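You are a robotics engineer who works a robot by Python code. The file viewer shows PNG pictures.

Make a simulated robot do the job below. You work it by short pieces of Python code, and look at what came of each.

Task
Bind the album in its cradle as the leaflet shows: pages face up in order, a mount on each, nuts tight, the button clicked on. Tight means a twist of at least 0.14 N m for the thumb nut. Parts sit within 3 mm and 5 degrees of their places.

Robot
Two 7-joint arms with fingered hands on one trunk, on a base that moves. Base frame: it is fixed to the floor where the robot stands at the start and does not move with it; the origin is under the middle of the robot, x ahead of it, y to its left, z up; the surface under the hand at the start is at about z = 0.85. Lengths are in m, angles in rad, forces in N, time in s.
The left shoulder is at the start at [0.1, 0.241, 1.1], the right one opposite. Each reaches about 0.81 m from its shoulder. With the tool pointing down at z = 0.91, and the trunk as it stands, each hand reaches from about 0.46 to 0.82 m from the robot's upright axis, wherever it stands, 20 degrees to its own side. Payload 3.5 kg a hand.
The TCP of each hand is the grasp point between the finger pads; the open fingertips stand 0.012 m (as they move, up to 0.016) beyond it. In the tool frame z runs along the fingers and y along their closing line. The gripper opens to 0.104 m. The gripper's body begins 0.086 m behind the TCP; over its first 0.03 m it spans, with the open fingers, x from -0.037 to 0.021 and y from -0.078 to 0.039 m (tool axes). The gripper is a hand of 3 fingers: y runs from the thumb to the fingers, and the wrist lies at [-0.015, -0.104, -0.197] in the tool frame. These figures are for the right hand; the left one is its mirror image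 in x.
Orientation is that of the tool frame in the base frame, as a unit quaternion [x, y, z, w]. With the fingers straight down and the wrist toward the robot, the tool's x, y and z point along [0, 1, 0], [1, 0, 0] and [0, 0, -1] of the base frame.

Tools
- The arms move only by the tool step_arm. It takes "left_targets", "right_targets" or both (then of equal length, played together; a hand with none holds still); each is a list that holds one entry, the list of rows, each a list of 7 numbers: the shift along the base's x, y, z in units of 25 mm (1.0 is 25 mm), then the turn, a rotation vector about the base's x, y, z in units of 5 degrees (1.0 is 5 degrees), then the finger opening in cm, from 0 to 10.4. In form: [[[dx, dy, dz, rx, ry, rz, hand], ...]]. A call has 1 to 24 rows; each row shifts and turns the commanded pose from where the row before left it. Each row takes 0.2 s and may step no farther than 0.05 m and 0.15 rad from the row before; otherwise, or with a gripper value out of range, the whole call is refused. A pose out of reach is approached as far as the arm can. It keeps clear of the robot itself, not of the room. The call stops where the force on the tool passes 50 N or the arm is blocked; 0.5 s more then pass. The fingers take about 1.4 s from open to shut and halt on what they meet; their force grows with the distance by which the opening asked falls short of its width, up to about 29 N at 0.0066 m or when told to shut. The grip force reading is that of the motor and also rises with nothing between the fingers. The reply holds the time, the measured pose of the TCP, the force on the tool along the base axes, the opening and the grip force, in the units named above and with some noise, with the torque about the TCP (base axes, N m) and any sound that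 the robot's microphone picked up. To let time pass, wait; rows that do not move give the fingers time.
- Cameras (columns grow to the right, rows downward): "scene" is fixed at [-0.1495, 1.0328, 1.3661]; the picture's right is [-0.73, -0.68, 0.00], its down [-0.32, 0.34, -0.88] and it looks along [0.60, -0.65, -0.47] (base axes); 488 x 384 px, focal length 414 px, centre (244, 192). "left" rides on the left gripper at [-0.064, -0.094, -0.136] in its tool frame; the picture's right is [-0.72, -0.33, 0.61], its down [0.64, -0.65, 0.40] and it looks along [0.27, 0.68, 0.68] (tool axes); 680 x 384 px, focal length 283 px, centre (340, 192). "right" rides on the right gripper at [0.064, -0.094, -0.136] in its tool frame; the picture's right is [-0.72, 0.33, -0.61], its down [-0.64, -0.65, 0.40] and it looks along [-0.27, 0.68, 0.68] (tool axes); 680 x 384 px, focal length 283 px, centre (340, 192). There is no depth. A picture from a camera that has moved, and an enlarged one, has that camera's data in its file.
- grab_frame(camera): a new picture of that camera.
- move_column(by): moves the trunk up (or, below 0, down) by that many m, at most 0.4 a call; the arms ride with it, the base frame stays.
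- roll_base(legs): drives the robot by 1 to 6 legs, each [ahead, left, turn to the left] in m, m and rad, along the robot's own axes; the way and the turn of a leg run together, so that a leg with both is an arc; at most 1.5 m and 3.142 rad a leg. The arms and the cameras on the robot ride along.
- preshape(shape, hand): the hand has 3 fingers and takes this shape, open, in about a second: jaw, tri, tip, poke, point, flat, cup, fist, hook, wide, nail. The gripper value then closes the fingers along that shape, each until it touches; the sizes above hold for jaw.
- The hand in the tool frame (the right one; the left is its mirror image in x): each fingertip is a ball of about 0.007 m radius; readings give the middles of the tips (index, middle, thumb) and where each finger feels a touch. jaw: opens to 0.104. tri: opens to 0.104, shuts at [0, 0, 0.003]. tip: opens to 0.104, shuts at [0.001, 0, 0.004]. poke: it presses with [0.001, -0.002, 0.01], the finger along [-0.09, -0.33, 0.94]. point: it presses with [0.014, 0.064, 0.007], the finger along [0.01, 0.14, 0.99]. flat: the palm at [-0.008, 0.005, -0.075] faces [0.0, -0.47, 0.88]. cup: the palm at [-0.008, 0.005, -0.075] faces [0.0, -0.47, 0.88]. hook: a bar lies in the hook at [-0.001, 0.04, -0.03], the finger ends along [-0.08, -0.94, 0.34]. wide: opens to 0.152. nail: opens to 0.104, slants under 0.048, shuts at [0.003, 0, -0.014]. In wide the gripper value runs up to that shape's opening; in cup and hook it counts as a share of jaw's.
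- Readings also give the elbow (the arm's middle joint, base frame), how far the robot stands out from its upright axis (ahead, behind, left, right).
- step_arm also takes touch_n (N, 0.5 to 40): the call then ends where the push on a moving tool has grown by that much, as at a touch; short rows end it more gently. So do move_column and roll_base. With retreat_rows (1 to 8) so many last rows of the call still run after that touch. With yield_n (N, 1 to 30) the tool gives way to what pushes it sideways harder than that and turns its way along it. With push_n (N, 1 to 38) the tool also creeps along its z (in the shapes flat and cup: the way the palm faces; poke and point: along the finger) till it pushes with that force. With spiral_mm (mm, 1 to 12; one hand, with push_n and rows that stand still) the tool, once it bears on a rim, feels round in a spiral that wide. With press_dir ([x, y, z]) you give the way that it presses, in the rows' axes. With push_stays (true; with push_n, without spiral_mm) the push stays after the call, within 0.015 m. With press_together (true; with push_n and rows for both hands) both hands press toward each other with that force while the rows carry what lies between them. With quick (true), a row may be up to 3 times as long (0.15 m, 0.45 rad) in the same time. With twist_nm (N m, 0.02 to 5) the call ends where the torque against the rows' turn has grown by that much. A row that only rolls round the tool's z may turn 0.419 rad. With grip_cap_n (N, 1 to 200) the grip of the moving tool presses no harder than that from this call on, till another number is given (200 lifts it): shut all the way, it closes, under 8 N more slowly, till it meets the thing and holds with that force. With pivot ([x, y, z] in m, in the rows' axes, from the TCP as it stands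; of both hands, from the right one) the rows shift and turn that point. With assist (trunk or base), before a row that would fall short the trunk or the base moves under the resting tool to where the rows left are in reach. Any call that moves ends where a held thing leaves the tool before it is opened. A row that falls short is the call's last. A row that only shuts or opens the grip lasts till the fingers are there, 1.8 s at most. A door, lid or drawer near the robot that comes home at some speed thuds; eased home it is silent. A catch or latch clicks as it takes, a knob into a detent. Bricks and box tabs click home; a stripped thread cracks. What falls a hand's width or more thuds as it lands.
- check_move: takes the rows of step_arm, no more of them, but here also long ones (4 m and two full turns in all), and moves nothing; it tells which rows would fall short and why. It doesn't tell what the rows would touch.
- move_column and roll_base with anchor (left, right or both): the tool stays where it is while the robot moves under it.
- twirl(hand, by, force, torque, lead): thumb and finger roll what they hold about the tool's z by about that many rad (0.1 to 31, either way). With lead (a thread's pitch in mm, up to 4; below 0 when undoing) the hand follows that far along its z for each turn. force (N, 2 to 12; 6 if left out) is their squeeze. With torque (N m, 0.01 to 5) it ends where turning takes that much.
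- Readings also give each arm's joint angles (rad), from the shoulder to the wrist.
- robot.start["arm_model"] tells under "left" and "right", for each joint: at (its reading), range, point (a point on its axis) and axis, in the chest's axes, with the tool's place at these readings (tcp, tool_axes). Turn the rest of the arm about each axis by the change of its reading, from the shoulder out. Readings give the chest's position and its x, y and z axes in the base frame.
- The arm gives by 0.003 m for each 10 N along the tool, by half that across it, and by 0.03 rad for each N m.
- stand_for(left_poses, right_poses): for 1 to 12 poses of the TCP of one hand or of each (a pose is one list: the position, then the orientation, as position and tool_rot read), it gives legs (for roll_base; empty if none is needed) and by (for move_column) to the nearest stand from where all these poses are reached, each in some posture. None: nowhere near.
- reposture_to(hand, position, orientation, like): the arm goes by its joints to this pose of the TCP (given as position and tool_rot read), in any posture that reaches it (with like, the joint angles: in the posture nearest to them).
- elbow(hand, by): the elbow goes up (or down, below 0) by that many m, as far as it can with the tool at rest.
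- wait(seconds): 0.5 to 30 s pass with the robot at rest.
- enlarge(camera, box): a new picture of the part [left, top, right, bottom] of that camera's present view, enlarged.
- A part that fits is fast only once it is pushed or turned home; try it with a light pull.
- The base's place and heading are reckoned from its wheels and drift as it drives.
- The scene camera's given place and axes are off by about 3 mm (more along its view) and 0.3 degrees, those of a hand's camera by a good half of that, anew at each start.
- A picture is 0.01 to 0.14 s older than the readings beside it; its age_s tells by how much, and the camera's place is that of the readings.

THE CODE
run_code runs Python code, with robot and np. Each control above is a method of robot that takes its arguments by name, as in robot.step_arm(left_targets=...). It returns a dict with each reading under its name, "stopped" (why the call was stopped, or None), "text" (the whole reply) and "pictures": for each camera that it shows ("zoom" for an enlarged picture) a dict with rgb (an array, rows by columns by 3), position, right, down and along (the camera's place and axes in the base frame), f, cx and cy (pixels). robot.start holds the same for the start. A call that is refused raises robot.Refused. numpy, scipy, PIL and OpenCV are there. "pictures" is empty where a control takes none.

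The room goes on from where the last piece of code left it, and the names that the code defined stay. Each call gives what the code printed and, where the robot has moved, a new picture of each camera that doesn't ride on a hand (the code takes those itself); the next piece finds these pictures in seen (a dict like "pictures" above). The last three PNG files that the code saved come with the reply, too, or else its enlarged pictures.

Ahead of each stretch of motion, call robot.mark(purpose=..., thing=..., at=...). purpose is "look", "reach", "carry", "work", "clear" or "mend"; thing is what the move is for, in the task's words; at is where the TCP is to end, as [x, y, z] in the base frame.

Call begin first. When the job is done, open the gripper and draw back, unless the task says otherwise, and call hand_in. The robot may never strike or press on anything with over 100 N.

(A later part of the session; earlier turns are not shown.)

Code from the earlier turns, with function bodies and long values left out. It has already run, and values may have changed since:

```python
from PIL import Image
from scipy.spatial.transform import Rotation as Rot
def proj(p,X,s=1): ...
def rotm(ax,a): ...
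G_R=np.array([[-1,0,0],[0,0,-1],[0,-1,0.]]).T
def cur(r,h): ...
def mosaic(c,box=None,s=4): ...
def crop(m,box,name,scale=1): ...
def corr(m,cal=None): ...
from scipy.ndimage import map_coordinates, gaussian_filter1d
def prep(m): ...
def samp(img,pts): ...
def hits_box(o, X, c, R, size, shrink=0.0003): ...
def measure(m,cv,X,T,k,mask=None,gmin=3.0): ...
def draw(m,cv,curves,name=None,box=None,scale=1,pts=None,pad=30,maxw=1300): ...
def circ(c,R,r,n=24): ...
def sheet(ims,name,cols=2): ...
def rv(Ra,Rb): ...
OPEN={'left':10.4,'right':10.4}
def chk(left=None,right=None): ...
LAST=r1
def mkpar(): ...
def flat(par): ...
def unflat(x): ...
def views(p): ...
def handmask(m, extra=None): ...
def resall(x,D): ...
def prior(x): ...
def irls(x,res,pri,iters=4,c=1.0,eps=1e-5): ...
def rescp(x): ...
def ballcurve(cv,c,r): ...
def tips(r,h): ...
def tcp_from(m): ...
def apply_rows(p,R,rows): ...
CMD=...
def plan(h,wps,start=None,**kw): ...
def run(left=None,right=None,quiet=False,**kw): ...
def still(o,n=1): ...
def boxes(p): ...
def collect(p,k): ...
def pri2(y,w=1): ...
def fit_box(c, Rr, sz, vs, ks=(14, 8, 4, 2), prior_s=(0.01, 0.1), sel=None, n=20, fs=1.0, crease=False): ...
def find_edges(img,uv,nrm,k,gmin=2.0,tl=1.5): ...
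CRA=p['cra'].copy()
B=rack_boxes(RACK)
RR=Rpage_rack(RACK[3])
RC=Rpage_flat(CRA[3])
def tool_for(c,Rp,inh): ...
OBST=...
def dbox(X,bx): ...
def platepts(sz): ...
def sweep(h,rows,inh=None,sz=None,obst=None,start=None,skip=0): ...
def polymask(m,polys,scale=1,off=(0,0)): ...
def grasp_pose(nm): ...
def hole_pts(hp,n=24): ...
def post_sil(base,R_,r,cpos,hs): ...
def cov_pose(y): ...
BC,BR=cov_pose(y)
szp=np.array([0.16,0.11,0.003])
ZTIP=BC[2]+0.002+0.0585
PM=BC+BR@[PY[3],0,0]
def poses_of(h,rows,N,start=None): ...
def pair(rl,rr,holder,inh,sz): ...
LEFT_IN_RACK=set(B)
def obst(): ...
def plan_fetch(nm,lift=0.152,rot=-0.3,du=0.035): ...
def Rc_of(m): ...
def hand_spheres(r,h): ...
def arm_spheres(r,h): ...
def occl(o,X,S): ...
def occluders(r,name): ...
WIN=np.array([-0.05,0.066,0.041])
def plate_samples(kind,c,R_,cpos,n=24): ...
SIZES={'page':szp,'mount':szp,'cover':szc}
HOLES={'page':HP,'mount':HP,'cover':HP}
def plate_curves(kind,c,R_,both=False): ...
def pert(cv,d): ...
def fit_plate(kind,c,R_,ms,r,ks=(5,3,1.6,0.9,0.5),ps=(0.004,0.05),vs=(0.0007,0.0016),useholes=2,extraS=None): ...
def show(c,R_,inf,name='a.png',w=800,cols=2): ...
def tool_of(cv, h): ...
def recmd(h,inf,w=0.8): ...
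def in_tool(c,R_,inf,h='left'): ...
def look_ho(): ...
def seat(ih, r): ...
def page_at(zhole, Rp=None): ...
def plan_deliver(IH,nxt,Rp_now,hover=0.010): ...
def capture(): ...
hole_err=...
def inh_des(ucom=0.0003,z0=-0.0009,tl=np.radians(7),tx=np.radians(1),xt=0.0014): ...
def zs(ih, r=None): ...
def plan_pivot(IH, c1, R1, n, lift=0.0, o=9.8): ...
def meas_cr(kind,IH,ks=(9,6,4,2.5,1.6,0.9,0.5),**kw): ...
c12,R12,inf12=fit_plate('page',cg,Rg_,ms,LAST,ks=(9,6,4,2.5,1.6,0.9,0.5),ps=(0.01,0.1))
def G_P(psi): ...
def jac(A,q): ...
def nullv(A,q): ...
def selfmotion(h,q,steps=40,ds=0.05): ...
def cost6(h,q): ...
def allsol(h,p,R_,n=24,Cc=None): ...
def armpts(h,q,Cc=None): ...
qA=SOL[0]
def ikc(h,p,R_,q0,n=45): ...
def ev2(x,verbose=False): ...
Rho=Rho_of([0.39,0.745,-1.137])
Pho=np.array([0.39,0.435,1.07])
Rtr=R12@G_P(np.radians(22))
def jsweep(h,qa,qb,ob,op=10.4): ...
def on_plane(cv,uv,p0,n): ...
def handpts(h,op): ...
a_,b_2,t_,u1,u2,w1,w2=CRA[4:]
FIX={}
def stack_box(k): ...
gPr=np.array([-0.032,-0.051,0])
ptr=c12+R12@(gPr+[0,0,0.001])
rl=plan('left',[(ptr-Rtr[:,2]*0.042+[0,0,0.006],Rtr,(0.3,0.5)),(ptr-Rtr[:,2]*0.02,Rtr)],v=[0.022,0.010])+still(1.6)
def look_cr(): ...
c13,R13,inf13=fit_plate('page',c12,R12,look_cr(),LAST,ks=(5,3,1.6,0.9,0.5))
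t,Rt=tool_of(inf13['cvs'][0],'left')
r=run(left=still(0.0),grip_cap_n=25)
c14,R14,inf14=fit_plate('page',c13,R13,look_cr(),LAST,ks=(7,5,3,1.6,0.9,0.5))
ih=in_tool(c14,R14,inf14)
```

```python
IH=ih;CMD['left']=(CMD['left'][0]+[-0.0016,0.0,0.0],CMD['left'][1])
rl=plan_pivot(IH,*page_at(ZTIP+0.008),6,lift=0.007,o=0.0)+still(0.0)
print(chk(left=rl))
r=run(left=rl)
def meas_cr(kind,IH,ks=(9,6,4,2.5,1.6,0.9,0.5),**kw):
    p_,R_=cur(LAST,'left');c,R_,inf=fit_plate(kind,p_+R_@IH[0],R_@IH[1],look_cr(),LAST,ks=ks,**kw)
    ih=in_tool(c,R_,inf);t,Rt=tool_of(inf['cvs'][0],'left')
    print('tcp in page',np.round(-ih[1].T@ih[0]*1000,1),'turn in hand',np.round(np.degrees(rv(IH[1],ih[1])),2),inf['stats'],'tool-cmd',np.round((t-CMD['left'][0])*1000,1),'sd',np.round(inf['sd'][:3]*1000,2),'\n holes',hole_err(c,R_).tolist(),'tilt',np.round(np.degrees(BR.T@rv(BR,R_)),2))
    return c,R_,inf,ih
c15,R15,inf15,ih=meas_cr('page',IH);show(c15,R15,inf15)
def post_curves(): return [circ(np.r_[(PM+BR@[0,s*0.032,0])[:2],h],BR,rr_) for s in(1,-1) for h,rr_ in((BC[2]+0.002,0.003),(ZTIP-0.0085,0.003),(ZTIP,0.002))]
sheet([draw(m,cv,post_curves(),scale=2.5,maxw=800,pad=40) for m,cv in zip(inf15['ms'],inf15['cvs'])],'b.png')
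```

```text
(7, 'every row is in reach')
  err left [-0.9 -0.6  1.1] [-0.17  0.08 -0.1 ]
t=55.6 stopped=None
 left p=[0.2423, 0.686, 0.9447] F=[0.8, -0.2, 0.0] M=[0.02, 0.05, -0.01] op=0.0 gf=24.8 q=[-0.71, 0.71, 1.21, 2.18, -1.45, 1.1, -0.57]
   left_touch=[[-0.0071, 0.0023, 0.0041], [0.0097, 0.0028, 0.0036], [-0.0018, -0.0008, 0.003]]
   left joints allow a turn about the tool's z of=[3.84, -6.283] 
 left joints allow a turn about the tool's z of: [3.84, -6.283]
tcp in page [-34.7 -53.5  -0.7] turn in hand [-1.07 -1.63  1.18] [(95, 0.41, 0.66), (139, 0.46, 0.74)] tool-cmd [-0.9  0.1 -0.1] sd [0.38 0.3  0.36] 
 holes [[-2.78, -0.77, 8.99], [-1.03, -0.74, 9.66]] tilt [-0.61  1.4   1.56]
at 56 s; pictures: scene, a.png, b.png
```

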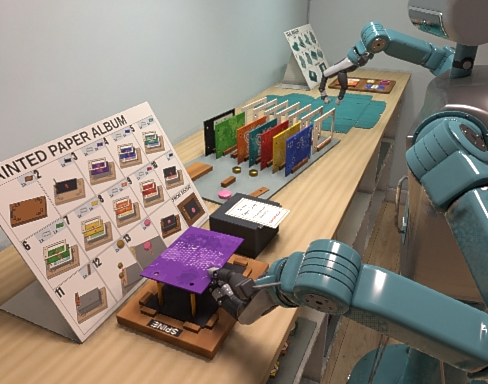

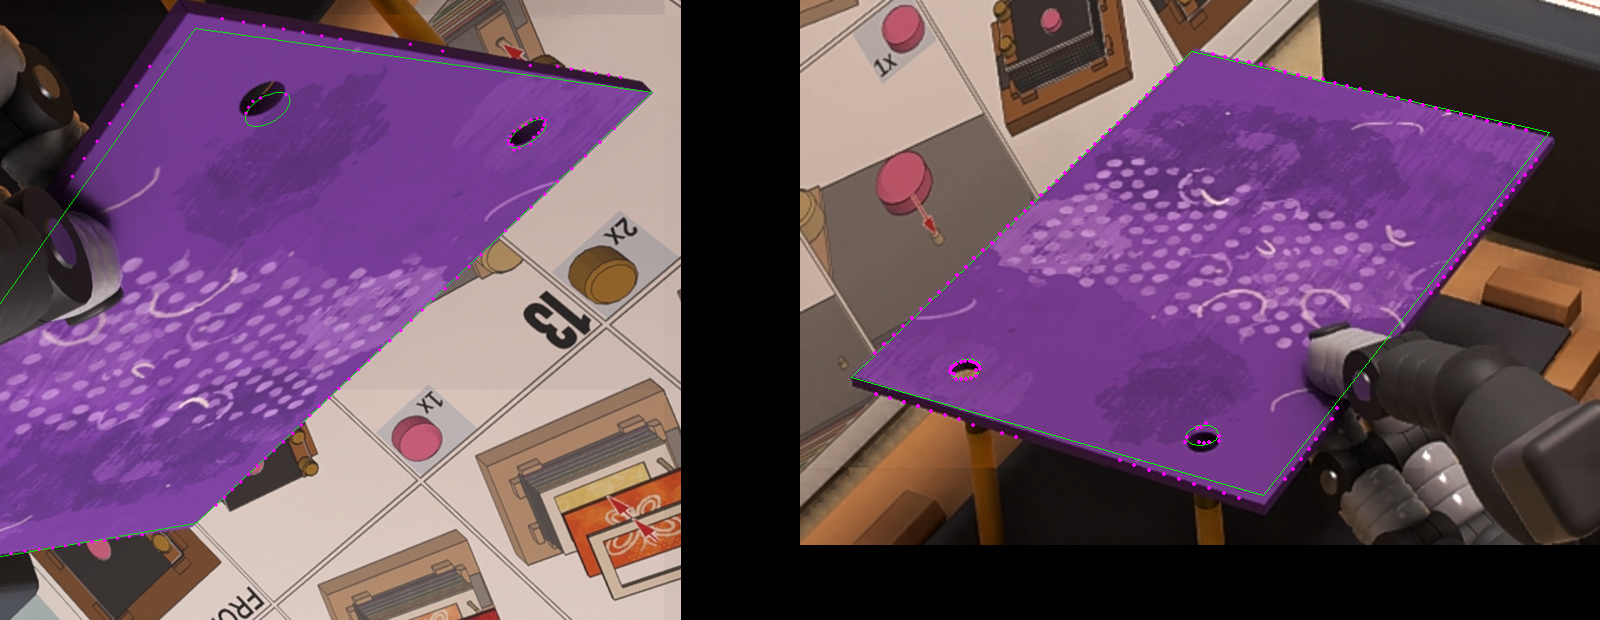

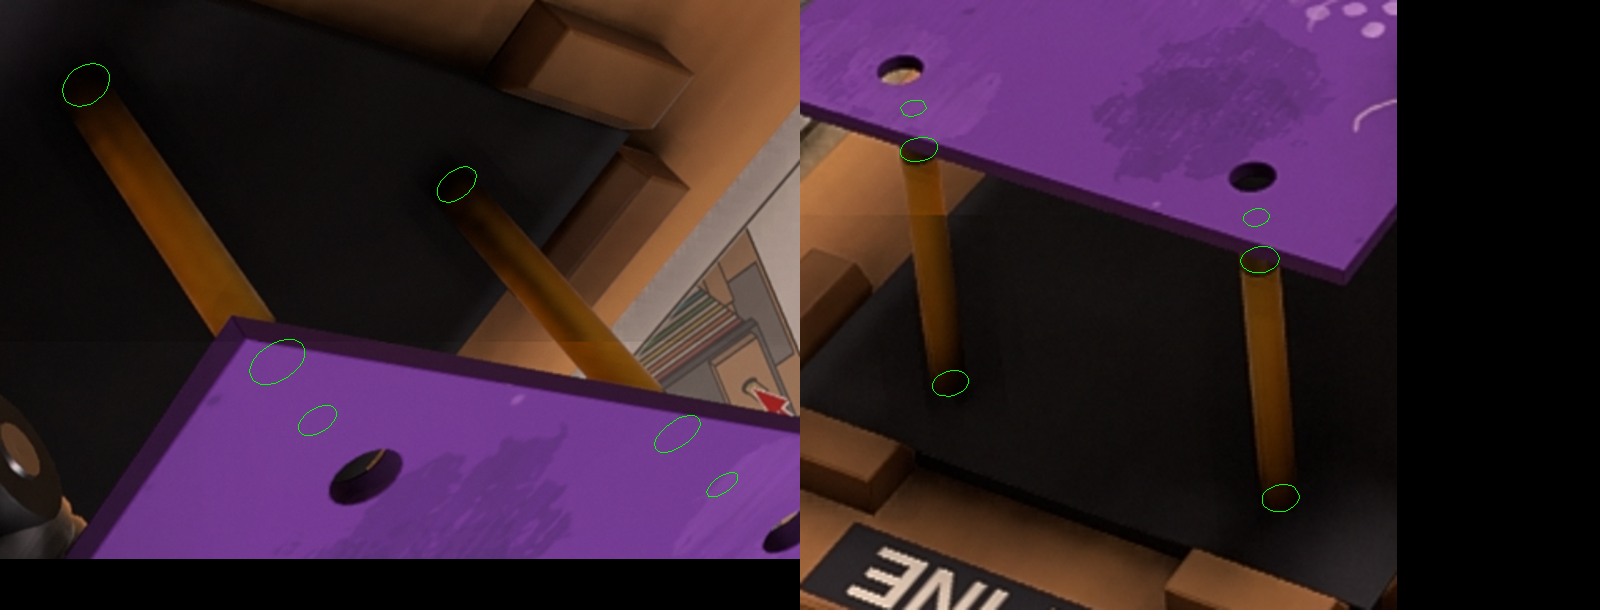

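```python
def edge_profiles(img,uv,nrm,k,tl=1.5):
    s=np.arange(-k-6,k+6.01,0.25);tg=np.stack([-nrm[:,1],nrm[:,0]],1)
    prof=sum(samp(img,uv[:,None]+t*tg[:,None]+s[None,:,None]*nrm[:,None]) for t in(-2*tl,-tl,0,tl,2*tl))/5
    prof=np.sqrt(np.maximum(prof,0)+8)*20
    gf=gaussian_filter1d(prof,2.5,axis=1,order=1,mode='nearest')*4;gc=gaussian_filter1d(prof,12,axis=1,order=1,mode='nearest')*4
    g=np.linalg.norm(gf,axis=2);sh=np.maximum(((gf-0.9*gc)*gf).sum(2)/(g+1e-6),0)
    return s,g,sh
from scipy.ndimage import maximum_filter1d
def measure2(m,cv,X,X2,T,k,gmin=1.8):
    # X: top-face edge; X2: the lower edge of the wall where it shows (nan otherwise). Returns both measured edges.
    uv=proj(cv,X);t=proj(cv,X+1e-4*T)-uv;t/=np.linalg.norm(t,axis=1)[:,None]+1e-12;nr=np.stack([-t[:,1],t[:,0]],1)
    has=~np.isnan(X2[:,0]);uv2=uv.copy();uv2[has]=proj(cv,X2[has]);dl=((uv2-uv)*nr).sum(1);thin=has&(np.abs(dl)<3);has&=~thin
    H,W=m['rgb'].shape[:2];mg=k+np.abs(dl)+3
    ins=(uv[:,0]>mg)&(uv[:,0]<W-mg)&(uv[:,1]>mg)&(uv[:,1]<H-mg)&((X-cv['position'])@cv['along']>0.02)
    img=prep(m);s,g,sh=edge_profiles(img,uv,nr,k);_,g2,sh2=edge_profiles(img,uv2,nr,k)
    a=np.sqrt(maximum_filter1d(sh,5,axis=1));b=np.sqrt(maximum_filter1d(sh2,5,axis=1))*has[:,None]
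    sc=(a+b+0.02*np.sqrt(sh))*np.exp(-0.25*(s/(0.8*k))**2)[None]*(np.abs(s)<=k)[None];j0=sc.argmax(1);i=np.arange(len(uv));out=[]
    for gg,ss,u_ in((g,sh,uv),(g2,sh2,uv2)):
        win=np.clip(j0[:,None]+np.arange(-5,6)[None],1,len(s)-2);jj=gg[i[:,None],win].argmax(1);j=win[i,jj];a_,b_,c_=gg[i,j-1],gg[i,j],gg[i,j+1]
        off=s[j]+0.25*np.clip(0.5*(a_-c_)/np.minimum(a_-2*b_+c_,-1e-9),-1,1)
        out.append((u_+off[:,None]*nr,(jj>0)&(jj<10)&(ss[i,j]>gmin)&ins))
    return nr,out[0][0],out[0][1],out[1][0],out[1][1]&has,thin
def plate_samples2(kind,c,R_,cpos,n=24):
    sz=SIZES[kind];cl=(cpos-c)@R_;side=np.sign(cl[2]);P=[];T=[];W=[];lab=[]
    a,b=sz[0]/2,sz[1]/2;E=[(0,-a,-b,b,-1,0),(0,a,-b,b,1,0),(1,-b,-a,a,-1,0),(1,b,-a,a,1,0)]
    if kind=='mount': E+=[(0,WIN[0],-WIN[2],WIN[2],1,2),(0,WIN[1],-WIN[2],WIN[2],-1,2),(1,-WIN[2],WIN[0],WIN[1],1,2),(1,WIN[2],WIN[0],WIN[1],-1,2)]
    for ax,val,lo,hi,sg,l in E:
        m=int((hi-lo)/0.1*n);Q=np.zeros((m,3));Q[:,ax]=val;Q[:,1-ax]=np.linspace(lo+0.006,hi-0.006,m);Q[:,2]=side*sz[2]/2
        P.append(Q);T.append(np.tile(np.eye(3)[1-ax],(m,1)));W.append(np.full(m,(cl[ax]-val)*sg>0));lab.append(np.full(m,l))
    Ph,Th=hole_pts(HOLES[kind],20);Ph[:,2]=side*sz[2]/2;P.append(Ph);T.append(Th);W.append(np.zeros(len(Ph),bool));lab.append(np.ones(len(Ph),int))
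    return np.vstack(P),np.vstack(T),np.concatenate(W),np.concatenate(lab)
STACK=0
def post_model(z,cpos,hs):
    Rr=BR@rotm([0,0,1],z[2]);pm=PM+BR@[z[0],z[1],0];o=[post_sil(pm+Rr@[0,s*0.032,0.002],Rr,0.00295,cpos,hs) for s in(1,-1)]
    return np.vstack([a[0] for a in o]),np.vstack([a[1] for a in o]),pm,Rr
def fit_plate(kind,c,R_,ms,r,ks=(5,3,1.6,0.9,0.5),ps=(0.004,0.05),vs=(0.0009,0.0018),useholes=2,posts=False):
    cv0=[corr(m) for m in ms];S=[occluders(r,m['name']) for m in ms];nv=len(ms);y=np.zeros(9+6*nv)
    sig=np.r_[[ps[0]]*3,[ps[1]]*3,np.concatenate([[1e-6]*6 if m['name']=='scene' else [vs[0]]*3+[vs[1]]*3 for m in ms]),0.0006,0.0006,0.005]
    hs=np.linspace(0.003*STACK+0.004,0.05,12)
    def un(y): return c+y[:3],Rot.from_rotvec(y[3:6]).as_matrix()@R_,[pert(cv,y[6+6*i:12+6*i]) for i,cv in enumerate(cv0)]
    for it,k in enumerate(ks):
        cc,RR_,cvs=un(y);Dd=[];Dp=[]
        for m,cv,s in zip(ms,cvs,S):
            P,T,Wl,lab=plate_samples2(kind,cc,RR_,cv['position']);P2=P*[1,1,-1];X=cc+P@RR_.T;X2=cc+P2@RR_.T;X2[~Wl]=np.nan
            pxmm=cv['f']/((cc-cv['position'])@cv['along'])/1000
            nr,uv,ok,uv2,ok2,thin=measure2(m,cv,X,X2,T@RR_.T,max(k*pxmm,2.0));vis=~occl(cv['position'],X,s)
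            if k>useholes: vis&=lab!=1
            ok&=vis;ok2&=vis;P=P.copy();P[thin,2]=0
            Dd.append((np.vstack([P[ok],P2[ok2]]),np.vstack([uv[ok],uv2[ok2]]),np.vstack([nr[ok],nr[ok2]]),max(1.0,k*pxmm/4),np.r_[lab[ok],lab[ok2]]))
            if posts:
                Xp,Tp,_,_=post_model(y[-3:],cv['position'],hs);u3,n3,ok3=measure(m,cv,Xp,Tp,max(min(k,1.8)*pxmm,2.0),gmin=2.5)
                ok3&=~occl(cv['position'],Xp,s)&~hits_box(cv['position'],Xp,cc,RR_,SIZES[kind]+0.004);Dp.append((u3,n3,ok3))
        def res(y):
            cc,RR_,cvs=un(y);o=[((proj(cv,cc+d[0]@RR_.T)-d[1])*d[2]).sum(1)/d[3] for cv,d in zip(cvs,Dd)]
            o+=[((proj(cv,post_model(y[-3:],cv['position'],hs)[0])-d[0])*d[1]).sum(1)[d[2]]/dd[3] for cv,d,dd in zip(cvs,Dp,Dd)]
            return np.concatenate(o)
        y,rr,cov=irls(y,res,lambda y:y/sig,iters=2,c=1.0,eps=1e-7)
    cc,RR_,cvs=un(y);i=0;st_=[]
    for n_ in [len(d[0]) for d in Dd]+[int(d[2].sum()) for d in Dp]:
        e=np.abs(rr[i:i+n_]);i+=n_;st_.append((n_,round(float(np.median(e)),2) if n_ else 0,round(float(np.mean(e<1)),2) if n_ else 0))
    _,_,pm,Rm=post_model(y[-3:],cvs[0]['position'],hs)
    return cc,RR_,dict(cvs=cvs,D=Dd,Dp=Dp,stats=st_,dv=np.round(y[6:-3].reshape(-1,6)*1000,2),sd=np.sqrt(np.diag(cov))[:6],ms=ms,kind=kind,pz=y[-3:],pm=pm,Rm=Rm)
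def meas_cr(kind,IH,ms=None,ks=(9,6,4,2.5,1.6,0.9,0.5,0.5),setposts=True,init=None,**kw):
    global PM,BR
    p_,R_=cur(LAST,'left');c0,R0=init or (p_+R_@IH[0],R_@IH[1]);c,R_,inf=fit_plate(kind,c0,R0,ms or look_cr(),LAST,ks=ks,posts=True,**kw)
    if setposts: PM,BR=inf['pm'],inf['Rm']
    ih=in_tool(c,R_,inf);t,Rt=tool_of(inf['cvs'][0],'left')
    print('tcp in page',np.round(-ih[1].T@ih[0]*1000,1),'turn in hand',np.round(np.degrees(rv(IH[1],ih[1])),2),inf['stats'],'\n tool-cmd',np.round((t-CMD['left'][0])*1000,1),'posts moved',np.round(inf['pz']*1000,2),'\n holes',hole_err(c,R_).tolist(),'tilt',np.round(np.degrees(BR.T@rv(BR,R_)),2))
    return c,R_,inf,ih
def show(c,R_,inf,name='a.png',w=800,cols=2):
    ims=[]
    for j,(m,cv,d) in enumerate(zip(inf['ms'],inf['cvs'],inf['D'])):
        cu=plate_curves(inf['kind'],c,R_);pts=d[1]
        if inf.get('Dp'): cu=cu+post_curves();pts=np.vstack([pts,inf['Dp'][j][0][inf['Dp'][j][2]]])
        im=draw(m,cv,cu,pts=pts,scale=3,maxw=w)
        if im.height>700: im=im.resize((int(im.width*700/im.height),700),Image.LANCZOS)
        ims.append(im)
    sheet(ims,name,cols)
def post_curves(): return [circ(np.r_[(PM+BR@[0,s*0.032,0])[:2],h],BR,rr_) for s in(1,-1) for h,rr_ in((BC[2]+0.002+0.003*STACK,0.003),(ZTIP,0.002))]
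c15,R15,inf15,ih=meas_cr('page',IH,ms=inf15['ms']);show(c15,R15,inf15);print(inf15['dv'])
```

```text
tcp in page [-33.3 -51.8   0.6] turn in hand [ 0.01 -1.15  1.45] [(158, 0.32, 0.94), (201, 0.22, 0.98), (34, 0.68, 0.76), (42, 0.42, 0.88)] 
 tool-cmd [-0.8  0.8  0.8] posts moved [0.05 0.28 2.46] 
 holes [[-4.2, -2.16, 10.08], [-3.05, -2.15, 9.5]] tilt [0.51 1.13 1.04]
[[-0.67  0.63  0.45 -0.05 -0.4  -1.2 ]
 [ 0.   -0.   -0.   -0.    0.   -0.  ]]
at 56 s; pictures: a.png
```

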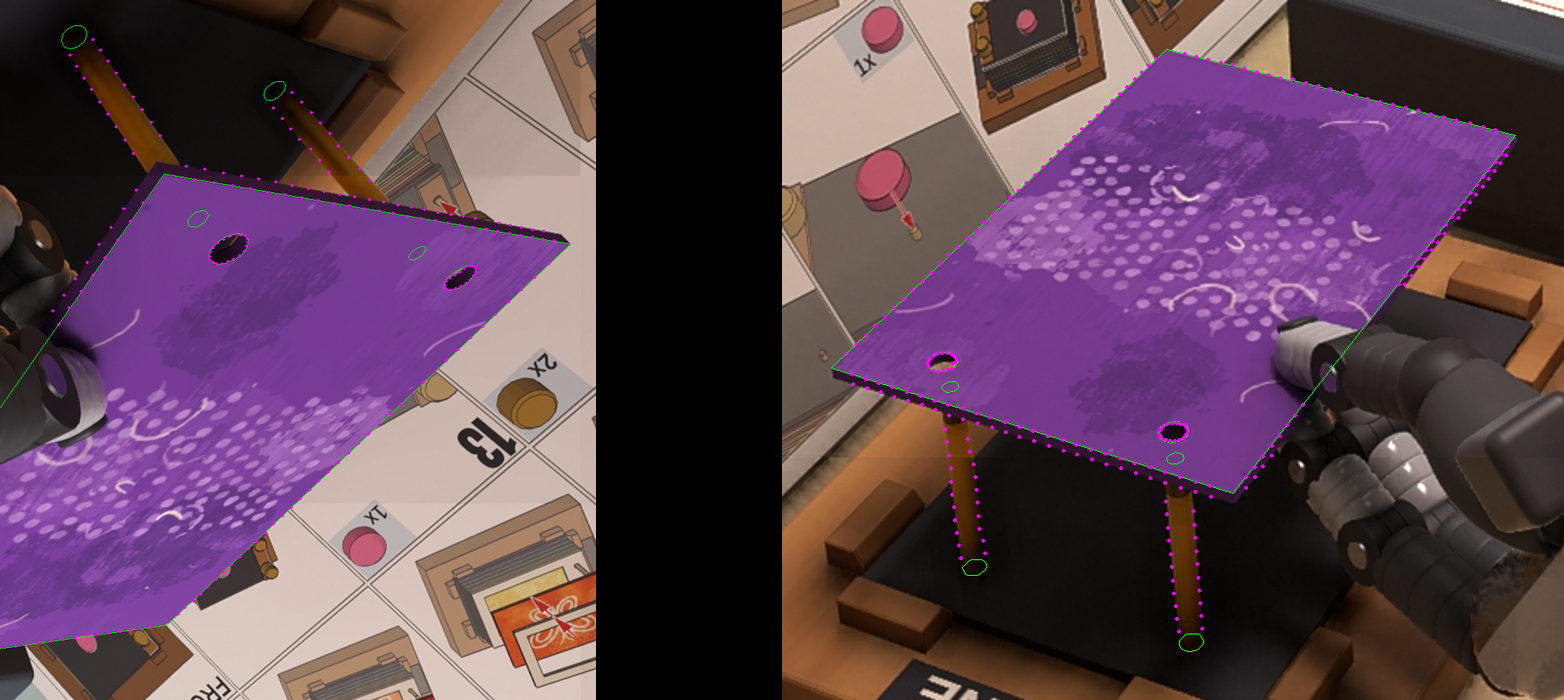

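```python
def rows_page(c0,R0,c1,R1,n,o=0.0):
    # rows that move the held page from (c0,R0) to (c1,R1), about its holes, as a change of the commanded pose
    p0,Rt0=CMD['left'];ih=(Rt0.T@(c0-p0),Rt0.T@R0);return plan_pivot(ih,c1,R1,n,o=o)
IH=ih
rl=rows_page(c15,R15,*page_at(ZTIP+0.0045),2)+still(0.0)
r=run(left=rl)
c16,R16,inf16,ih=meas_cr('page',IH,ks=(4,2.5,1.6,0.9,0.5,0.5));show(c16,R16,inf16)
```

```text
err left [-1.5 -0.2  1.3] [-0.13  0.04  0.19]
t=56.3 stopped=None
 left p=[0.2439, 0.6842, 0.9408] F=[0.6, -0.5, 0.3] M=[0.01, 0.06, 0.01] op=0.0 gf=24.7 q=[-0.7, 0.72, 1.2, 2.16, -1.43, 1.12, -0.59]
   left_touch=[[-0.0065, 0.0024, 0.0038], [0.01, 0.0034, 0.0037], [-0.001, -0.0009, 0.0034]]
   left joints allow a turn about the tool's z of=[3.84, -6.283] 
 left joints allow a turn about the tool's z of: [3.84, -6.283]
tcp in page [-33.4 -52.    0.8] turn in hand [ 0.04 -0.05  0.03] [(159, 0.35, 0.95), (204, 0.22, 0.97), (37, 0.61, 0.89), (42, 0.33, 0.88)] 
 tool-cmd [-0.5  1.5  2.1] posts moved [-0.59 -0.38 -1.46] 
 holes [[-0.08, 0.88, 6.1], [0.13, 0.88, 5.96]] tilt [0.13 0.24 0.19]
at 56 s; pictures: scene, a.png
```

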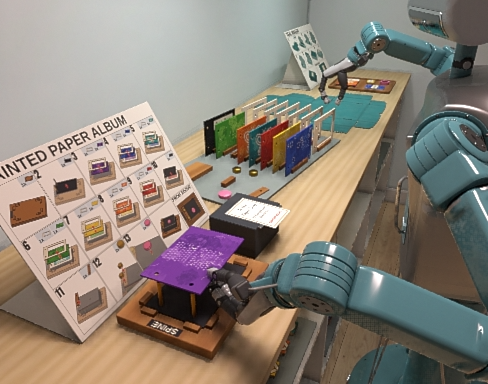

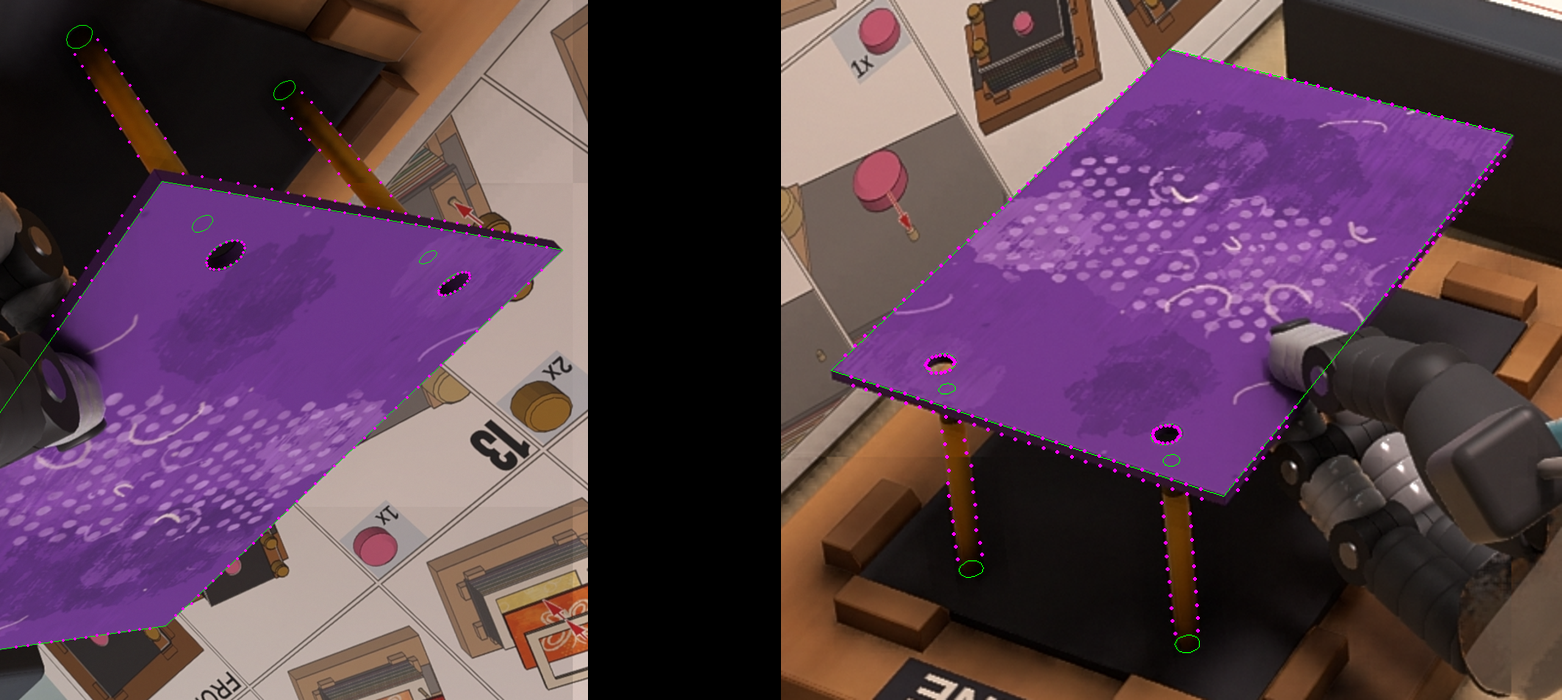

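```python
PM=PM+BR@[0.0002,0.00015,0]
rl=rows_page(c16,R16,*page_at(ZTIP+0.0025),1)+[[0,0,-0.004/0.025,0,0,0,0.0]]*3
r=run(left=rl,touch_n=3)
c17,R17,inf17,ih=meas_cr('page',IH,ks=(4,2.5,1.6,0.9,0.5,0.5),setposts=False,useholes=0);show(c17,R17,inf17)
crop(inf17['ms'][1],[110,300,370,500],'b.png',4)
```

```text
err left [-0.3  0.3 -0.2] [ 0.31 -0.07  0.33]
t=57.5 stopped=None
 left p=[0.2443, 0.6845, 0.924] F=[-0.5, 0.3, -0.1] M=[0.04, 0.02, 0.0] op=0.0 gf=24.3 q=[-0.69, 0.7, 1.14, 2.14, -1.45, 1.09, -0.63]
   left_touch=[[-0.0077, 0.0022, 0.0039], [0.0104, 0.0037, 0.0041], [-0.0008, -0.0004, 0.0035]]
   left joints allow a turn about the tool's z of=[3.84, -6.283] 
 left joints allow a turn about the tool's z of: [3.84, -6.283]
tcp in page [-33.5 -52.1   0.9] turn in hand [ 0.4  -0.14  0.38] [(119, 0.25, 0.94), (167, 0.16, 0.99), (20, 0.62, 0.85), (25, 0.3, 1.0)] 
 tool-cmd [-1.   1.4  0.7] posts moved [0.11 0.08 0.6 ] 
 holes [[-0.31, -0.52, -10.05], [-0.03, -0.51, -10.67]] tilt [0.56 0.34 0.25]
at 58 s; pictures: scene, a.png, b.png
```

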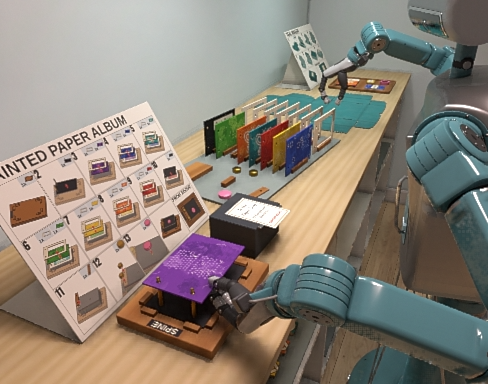

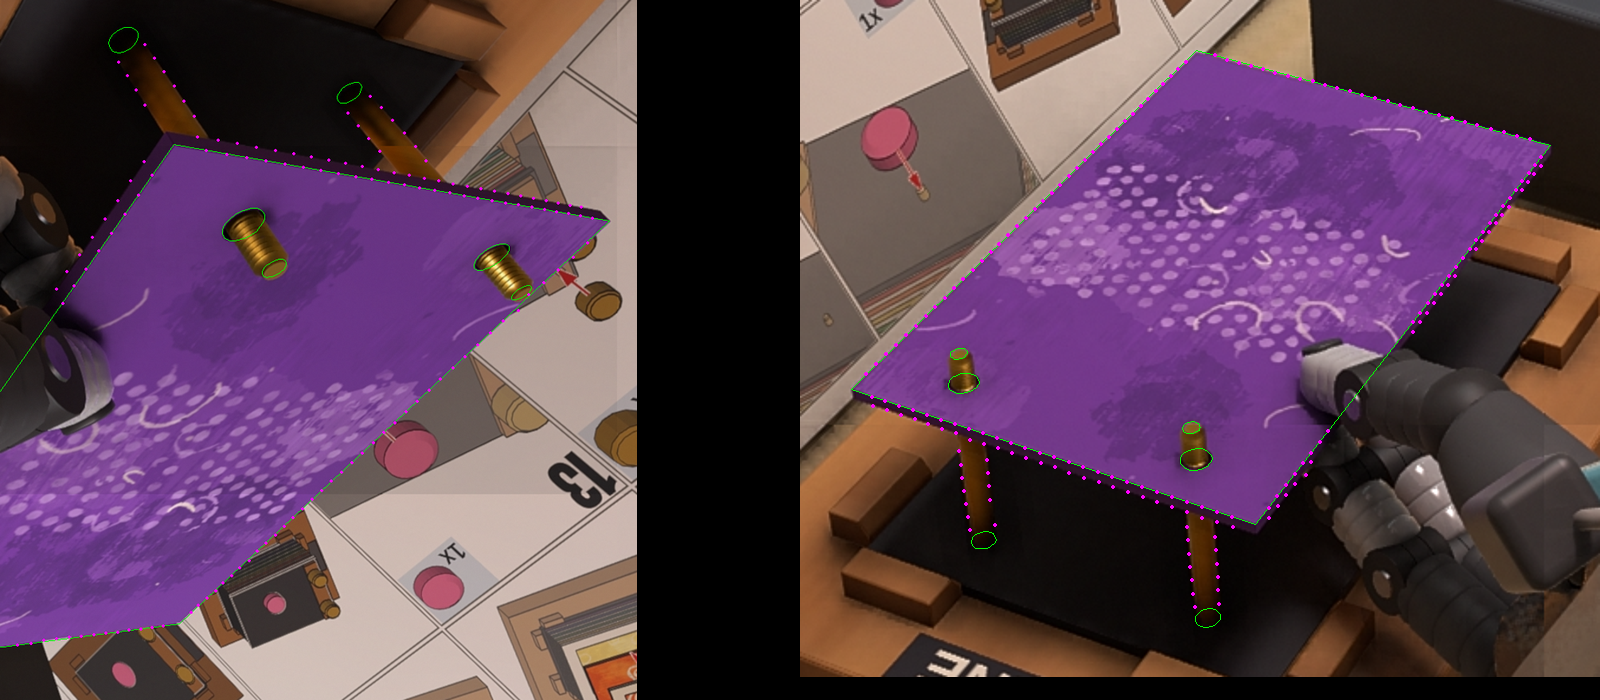

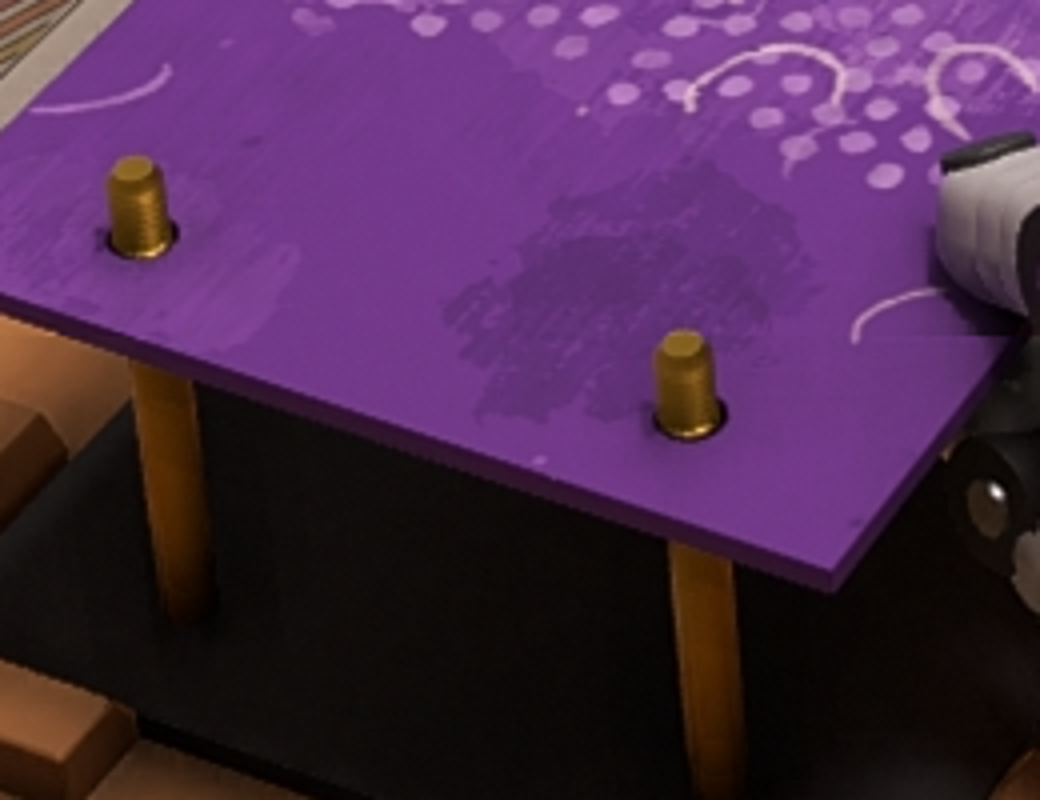

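```python
p0,R0=CMD['left'];back=-R0[:,2]
robot.mark(purpose='clear',thing='purple page',at=list(map(float,p0+back*0.04+[0,0,0.02])))
OPEN['left']=1.4
rl=[[0,0,0.0025/0.025,0,0,0,1.4],[0,0,0,0,0,0,1.4]]+plan('left',[(p0+back*0.024+[0,0,0.004],R0),(p0+back*0.04+[0,0,0.03],R0)],start=(p0+[0,0,0.0025],R0),v=0.02)
print(chk(left=rl),sweep('left',rl,obst={**OBST,**FIX,'cover':stack_box(0)}))
r=run(left=rl)
def look_stack(name='a.png'):
    m=mosaic('scene',[122,192,300,384],4);cs=corr(m);c,R_=page_at(BC[2]+0.002+0.003*STACK-0.0015)
    draw(m,cs,plate_curves('page',c,R_)[:1]+post_curves(),name,box=[50,170,620,600],scale=2.2);return m
STACK=1;m=look_stack()
```

```text
(6, 'every row is in reach') {'leaflet': (0.159, 0), 'box': (0.149, 1), 'table': (0.02, 0), 'cradle': (0.0, 0), 'blk1': (0.07, 0), 'blk-1': (-0.001, 0), 'post': (0.023, 1), 'cover': (0.008, 0)}
  err left [-0.9  0.1  2.4] [ 0.26  0.09 -0.3 ]
t=59.2 stopped=None
 left p=[0.2039, 0.6877, 0.9568] F=[-0.1, -0.1, -0.2] M=[0.02, -0.01, -0.01] op=0.0139 gf=0.0 q=[-0.74, 0.64, 1.34, 2.14, -1.32, 1.23, -0.67]
   left joints allow a turn about the tool's z of=[1.571, -4.538] 
 left joints allow a turn about the tool's z of: [1.571, -4.538]
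at 59 s; pictures: scene, a.png
```

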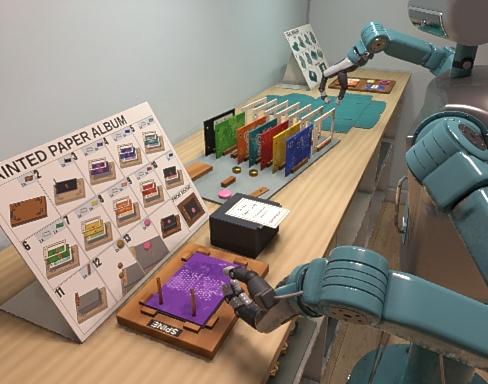

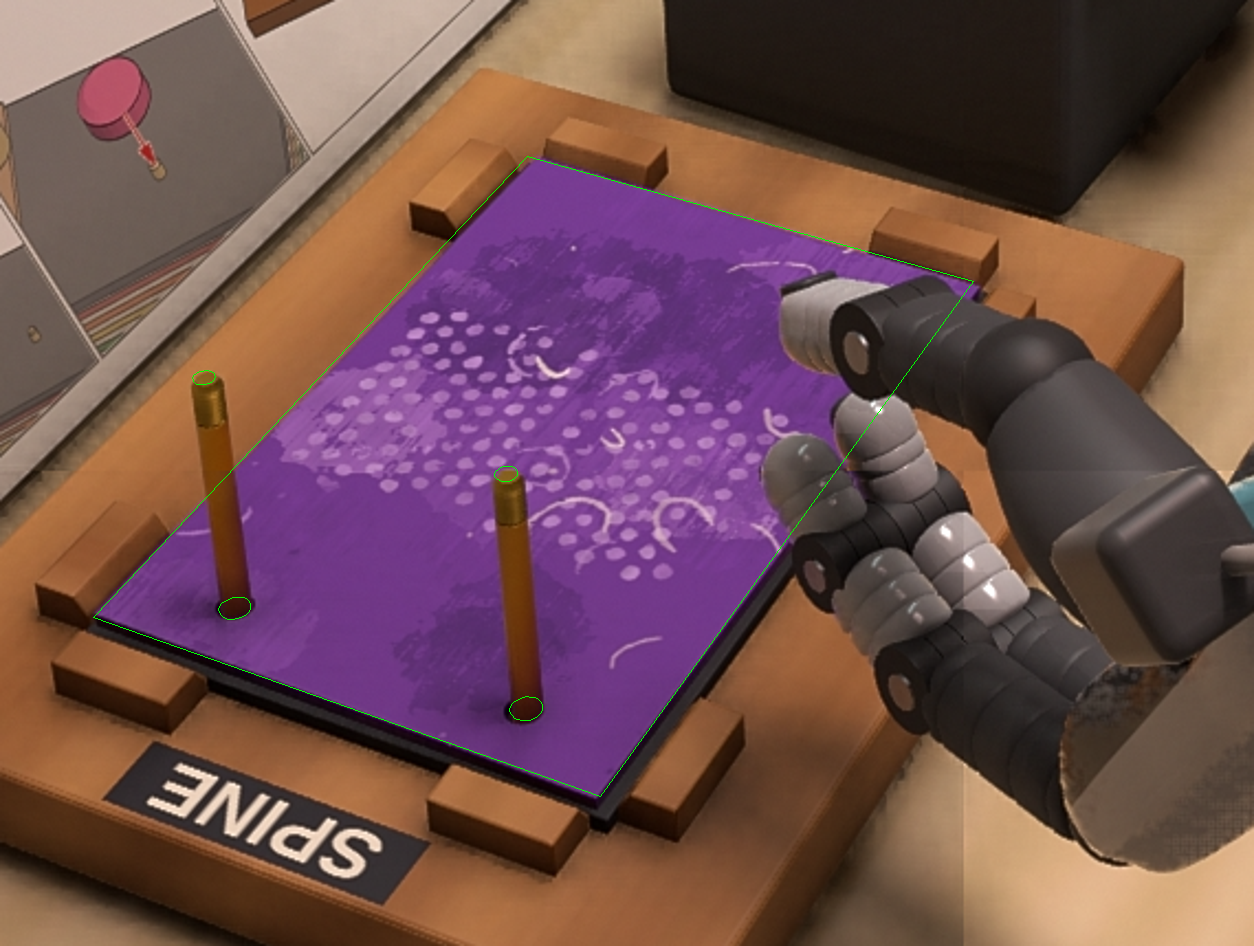

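```python
def kind_of(nm): return 'mount' if nm[0]=='m' else ('cover' if nm=='black' else 'page')
def grasp_pose(nm):
    c,Rr,sz=B[nm];g=np.array([-0.003,0.052,0]) if nm[0]=='m' else np.array([0.01,sz[1]/2-0.008,0])
    if nm in('black','green'): g[0]=0.025
    if nm in('m0','m1','blue'): g[0]=0.01
    return c+Rr@g,Rr@G_R,g
def pinch_of(nm,k):
    # (TCP in the plate, turn psi, spine-down tilt) for the k-th piece
    kd=kind_of(nm)
    if kd=='mount':
        u,psi=(0.015,20) if k<=10 else (0.04,25)
        psi=np.radians(psi);w=-0.048-(0.004*np.cos(psi)-0.002*np.sin(psi))
    else:
        u,psi=(0.03,30) if k<=13 else (0.05,35);psi=np.radians(psi);w=-SIZES[kd][1]/2+0.0065
    return np.array([u,w,0]),psi,np.radians(6 if k<=12 else (7.5 if k<=14 else 8.5))
def plan_fetch(nm,k,lift=0.152,rot=-0.3,du=0.035):
    pg,Rg,g=grasp_pose(nm);u,w,n=RR.T;inh=(G_R.T@(-g),G_R.T);pH,RH=Pho+Rho@g,Rho@G_R
    if nm[0]=='m': du=0.01
    W=[(pg+w*0.035,Rg,(0.3,0.3)),(pg+w*lift-u*du,rotm(n,rot)@Rg,(0.25,0.35))]
    if nm[0]=='m': W+=[((pg+pH)/2*[1,1,0]+[0,0,1.125],Rot.from_rotvec(0.6*rv(Rg,RH)).as_matrix()@Rg,(0.45,0.5))]
    W+=[(pH,RH)];v=[0.03,0.042]
    gp,psi,tl=pinch_of(nm,k);RL=Rho@G_P(psi);pL=Pho+Rho@gp-RL[:,2]*0.032
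    p0,R0=CMD['left'];WL=[((p0+pL)/2*[1,1,0]+[-0.01,0.01,1.055],Rot.from_rotvec(0.45*rv(R0,RL)).as_matrix()@R0,(0.6,0.6)),(pL,RL)]
    N=max(len(plan('left',WL)),len(plan('right',W,v=v)))
    return plan('left',WL,op=2.2,n=N-2)+still(2.2,2),plan('right',W,v=v,n=N),inh,pH
def worst(d,n=3): return sorted(d.items(),key=lambda a:a[1])[:n]
nm='m0';pg,Rg,g=grasp_pose(nm)
robot.mark(purpose='reach',thing='mount',at=list(map(float,pg)))
rr_=plan('right',[(pg+[0,0,0.028],Rg,(0.4,0.4)),(pg,Rg)],v=[0.025,0.012])
print(chk(right=rr_),worst(sweep('right',rr_,obst=obst())))
r=run(right=rr_)
r=run(right=still(0.0))
LEFT_IN_RACK.discard(nm)
rl,rr_,inhR,pH=plan_fetch(nm,2)
print(chk(left=rl,right=rr_));print(pair(rl,rr_,'right',inhR,szp));print(worst(sweep('right',rr_,inhR,szp,obst()),5));print(worst(sweep('left',rl,obst={**OBST,**FIX})))
m=mosaic('right',[0,0,510,384],2);draw(m,corr(m),plate_curves('mount',*B[nm][:2]),'a.png',scale=1.5)
```

```text
(5, 'every row is in reach') [('m1', (0.004, 4)), ('m0', (0.007, 4)), ('m2', (0.04, 4))]
  err right [-0.9 -0.3 -1.6] [ 0.17 -0.15  0.13]
t=60.7 stopped=None
 right p=[0.5306, -0.0887, 0.9648] F=[-0.3, -0.6, 0.1] M=[0.01, 0.01, -0.03] op=0.0214 gf=0.0 q=[1.63, 1.38, -1.16, 2.31, 1.18, -1.42, 1.0]
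   right joints allow a turn about the tool's z of=[2.094, -3.665] 
 right joints allow a turn about the tool's z of: [2.094, -3.665]
  err right [-0.5 -0.1 -1.1] [ 0.17 -0.15  0.13]
t=62.0 stopped=None
 right p=[0.531, -0.0885, 0.9653] F=[0.2, -0.8, 0.2] M=[0.0, -0.02, -0.01] op=0.0 gf=24.7 q=[1.64, 1.38, -1.16, 2.3, 1.18, -1.42, 1.0]
   right_mean force=[0.11, -0.09, 0.37]
   right_touch=[[0.0055, 0.0004, 0.0041], [-0.0109, 0.001, 0.0043], [0.0004, -0.002, 0.0031]]
   right joints allow a turn about the tool's z of=[2.094, -3.665] 
 right joints allow a turn about the tool's z of: [2.094, -3.665]
(17, 'every row is in reach')
('hands', array([0.726, 0.724, 0.725, 0.727, 0.695, 0.646, 0.586, 0.525, 0.465, 0.405, 0.346, 0.288, 0.235, 0.187, 0.145, 0.121, 0.109]), 'page', array([0.728, 0.713, 0.684, 0.653, 0.594, 0.53 , 0.467, 0.405, 0.342, 0.281, 0.222, 0.167, 0.121, 0.083, 0.05 , 0.029, 0.019]))
[('blue', (0.011, 2)), ('table', (0.014, 0)), ('m1', (0.015, 0)), ('yellow', (0.033, 2)), ('m2', (0.049, 0))]
[('cradle', (0.038, 0)), ('blk-1', (0.041, 0)), ('post', (0.042, 0))]
at 62 s; pictures: scene, a.png
```

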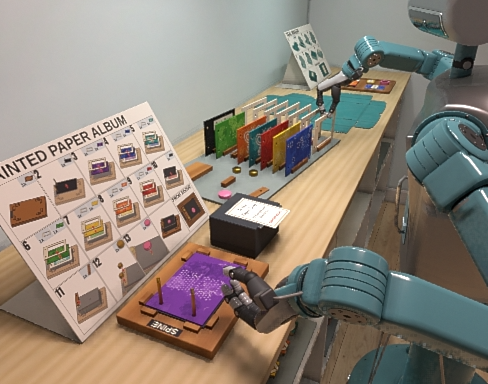

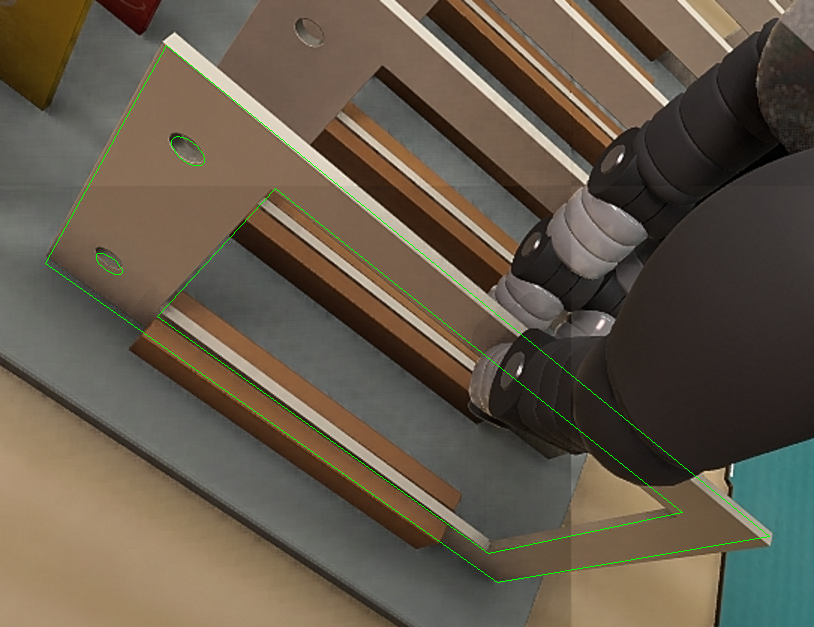

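```python
def plan_fetch(nm,k,lift=0.152,rot=-0.3,du=0.035):
    pg,Rg,g=grasp_pose(nm);u,w,n=RR.T;inh=(G_R.T@(-g),G_R.T);pH,RH=Pho+Rho@g,Rho@G_R
    if nm[0]=='m': du=0.0;rot=-0.08;lift=0.158
    W=[(pg+w*0.035,Rg,(0.3,0.3)),(pg+w*lift-u*du,rotm(n,rot)@Rg,(0.25,0.35))]
    if nm[0]=='m': W+=[((pg+pH)/2*[1,1,0]+[0,0,1.125],Rot.from_rotvec(0.6*rv(Rg,RH)).as_matrix()@Rg,(0.45,0.5))]
    W+=[(pH,RH)];v=[0.03,0.042]
    gp,psi,tl=pinch_of(nm,k);RL=Rho@G_P(psi);pL=Pho+Rho@gp-RL[:,2]*0.032
    p0,R0=CMD['left'];WL=[((p0+pL)/2*[1,1,0]+[-0.01,0.01,1.055],Rot.from_rotvec(0.45*rv(R0,RL)).as_matrix()@R0,(0.6,0.6)),(pL,RL)]
    N=max(len(plan('left',WL)),len(plan('right',W,v=v)))
    return plan('left',WL,op=2.2,n=N-2)+still(2.2,2),plan('right',W,v=v,n=N),inh,pH
rl,rr_,inhR,pH=plan_fetch(nm,2)
print(chk(left=rl,right=rr_),worst(sweep('right',rr_,inhR,szp,obst()),5))
robot.mark(purpose='carry',thing='mount',at=list(map(float,pH)))
r=run(left=rl,right=rr_)
def look_ho(): return [mosaic('left',[340,0,680,384],2),mosaic('right',[0,0,340,384],2),mosaic('scene',[122,0,366,192],4)]
ms=look_ho()
c,R_,inf=fit_plate('mount',Pho,Rho,ms,LAST,ks=(8,5,3,1.6,0.9,0.5,0.5))
print('in planned frame',Rho.T@(c-Pho)*1000,np.degrees(Rho.T@rv(Rho,R_)),inf['stats'],inf['dv'])
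for h,cv in zip(('left','right'),inf['cvs']):
    t,Rt=tool_of(cv,h);print(h,'tool-cmd',(t-CMD[h][0])*1000,np.degrees(rv(CMD[h][1],Rt)))
show(c,R_,inf)
```

```text
(18, 'every row is in reach') [('table', (0.013, 0)), ('m1', (0.015, 0)), ('blue', (0.024, 3)), ('yellow', (0.04, 3)), ('m2', (0.048, 0))]
  err left [ 2.4 -0.5  0.3] [-0.06 -0.2   0.17]
  err right [-0.4 -2.4  3.1] [ 0.2  -0.07 -0.06]
t=66.1 stopped=None
 left p=[0.3414, 0.4913, 1.0425] F=[-0.1, 0.3, -0.6] M=[-0.02, 0.01, 0.05] op=0.0199 gf=0.0 q=[-0.32, 1.06, 0.82, 2.25, -1.14, 0.96, -1.55]
   left joints allow a turn about the tool's z of=[1.222, -6.283]
 right p=[0.4172, 0.3884, 1.0825] F=[0.2, -0.8, -0.1] M=[-0.02, -0.01, 0.01] op=0.0 gf=25.4 q=[1.72, 0.17, -1.14, 1.59, 1.53, -1.13, 2.02]
   right_touch=[[0.0055, 0.002, 0.0043], [-0.0088, 0.0005, 0.0038], [-0.0001, -0.0018, 0.0033]]
   right joints allow a turn about the tool's z of=[1.396, -1.047] 
 left joints allow a turn about the tool's z of: [1.222, -6.283]
right joints allow a turn about the tool's z of: [1.396, -1.047]
in planned frame [-0.7846  3.5799  3.6862] [-3.4463 -5.8062  0.6054] [(297, 0.66, 0.66), (250, 0.55, 0.8), (183, 0.77, 0.81)] [[ 0.32  1.03  0.26  0.5   0.88  0.76]
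 [-1.28 -0.43  0.37 -1.25  0.83 -1.35]
 [ 0.   -0.   -0.    0.   -0.    0.  ]]
left tool-cmd [ 0.4844 -0.1902  0.497 ] [-0.0369 -0.0121  0.1314]
right tool-cmd [-0.4294 -1.8312  2.505 ] [ 0.1407 -0.0411 -0.0183]
at 66 s; pictures: scene, a.png
```

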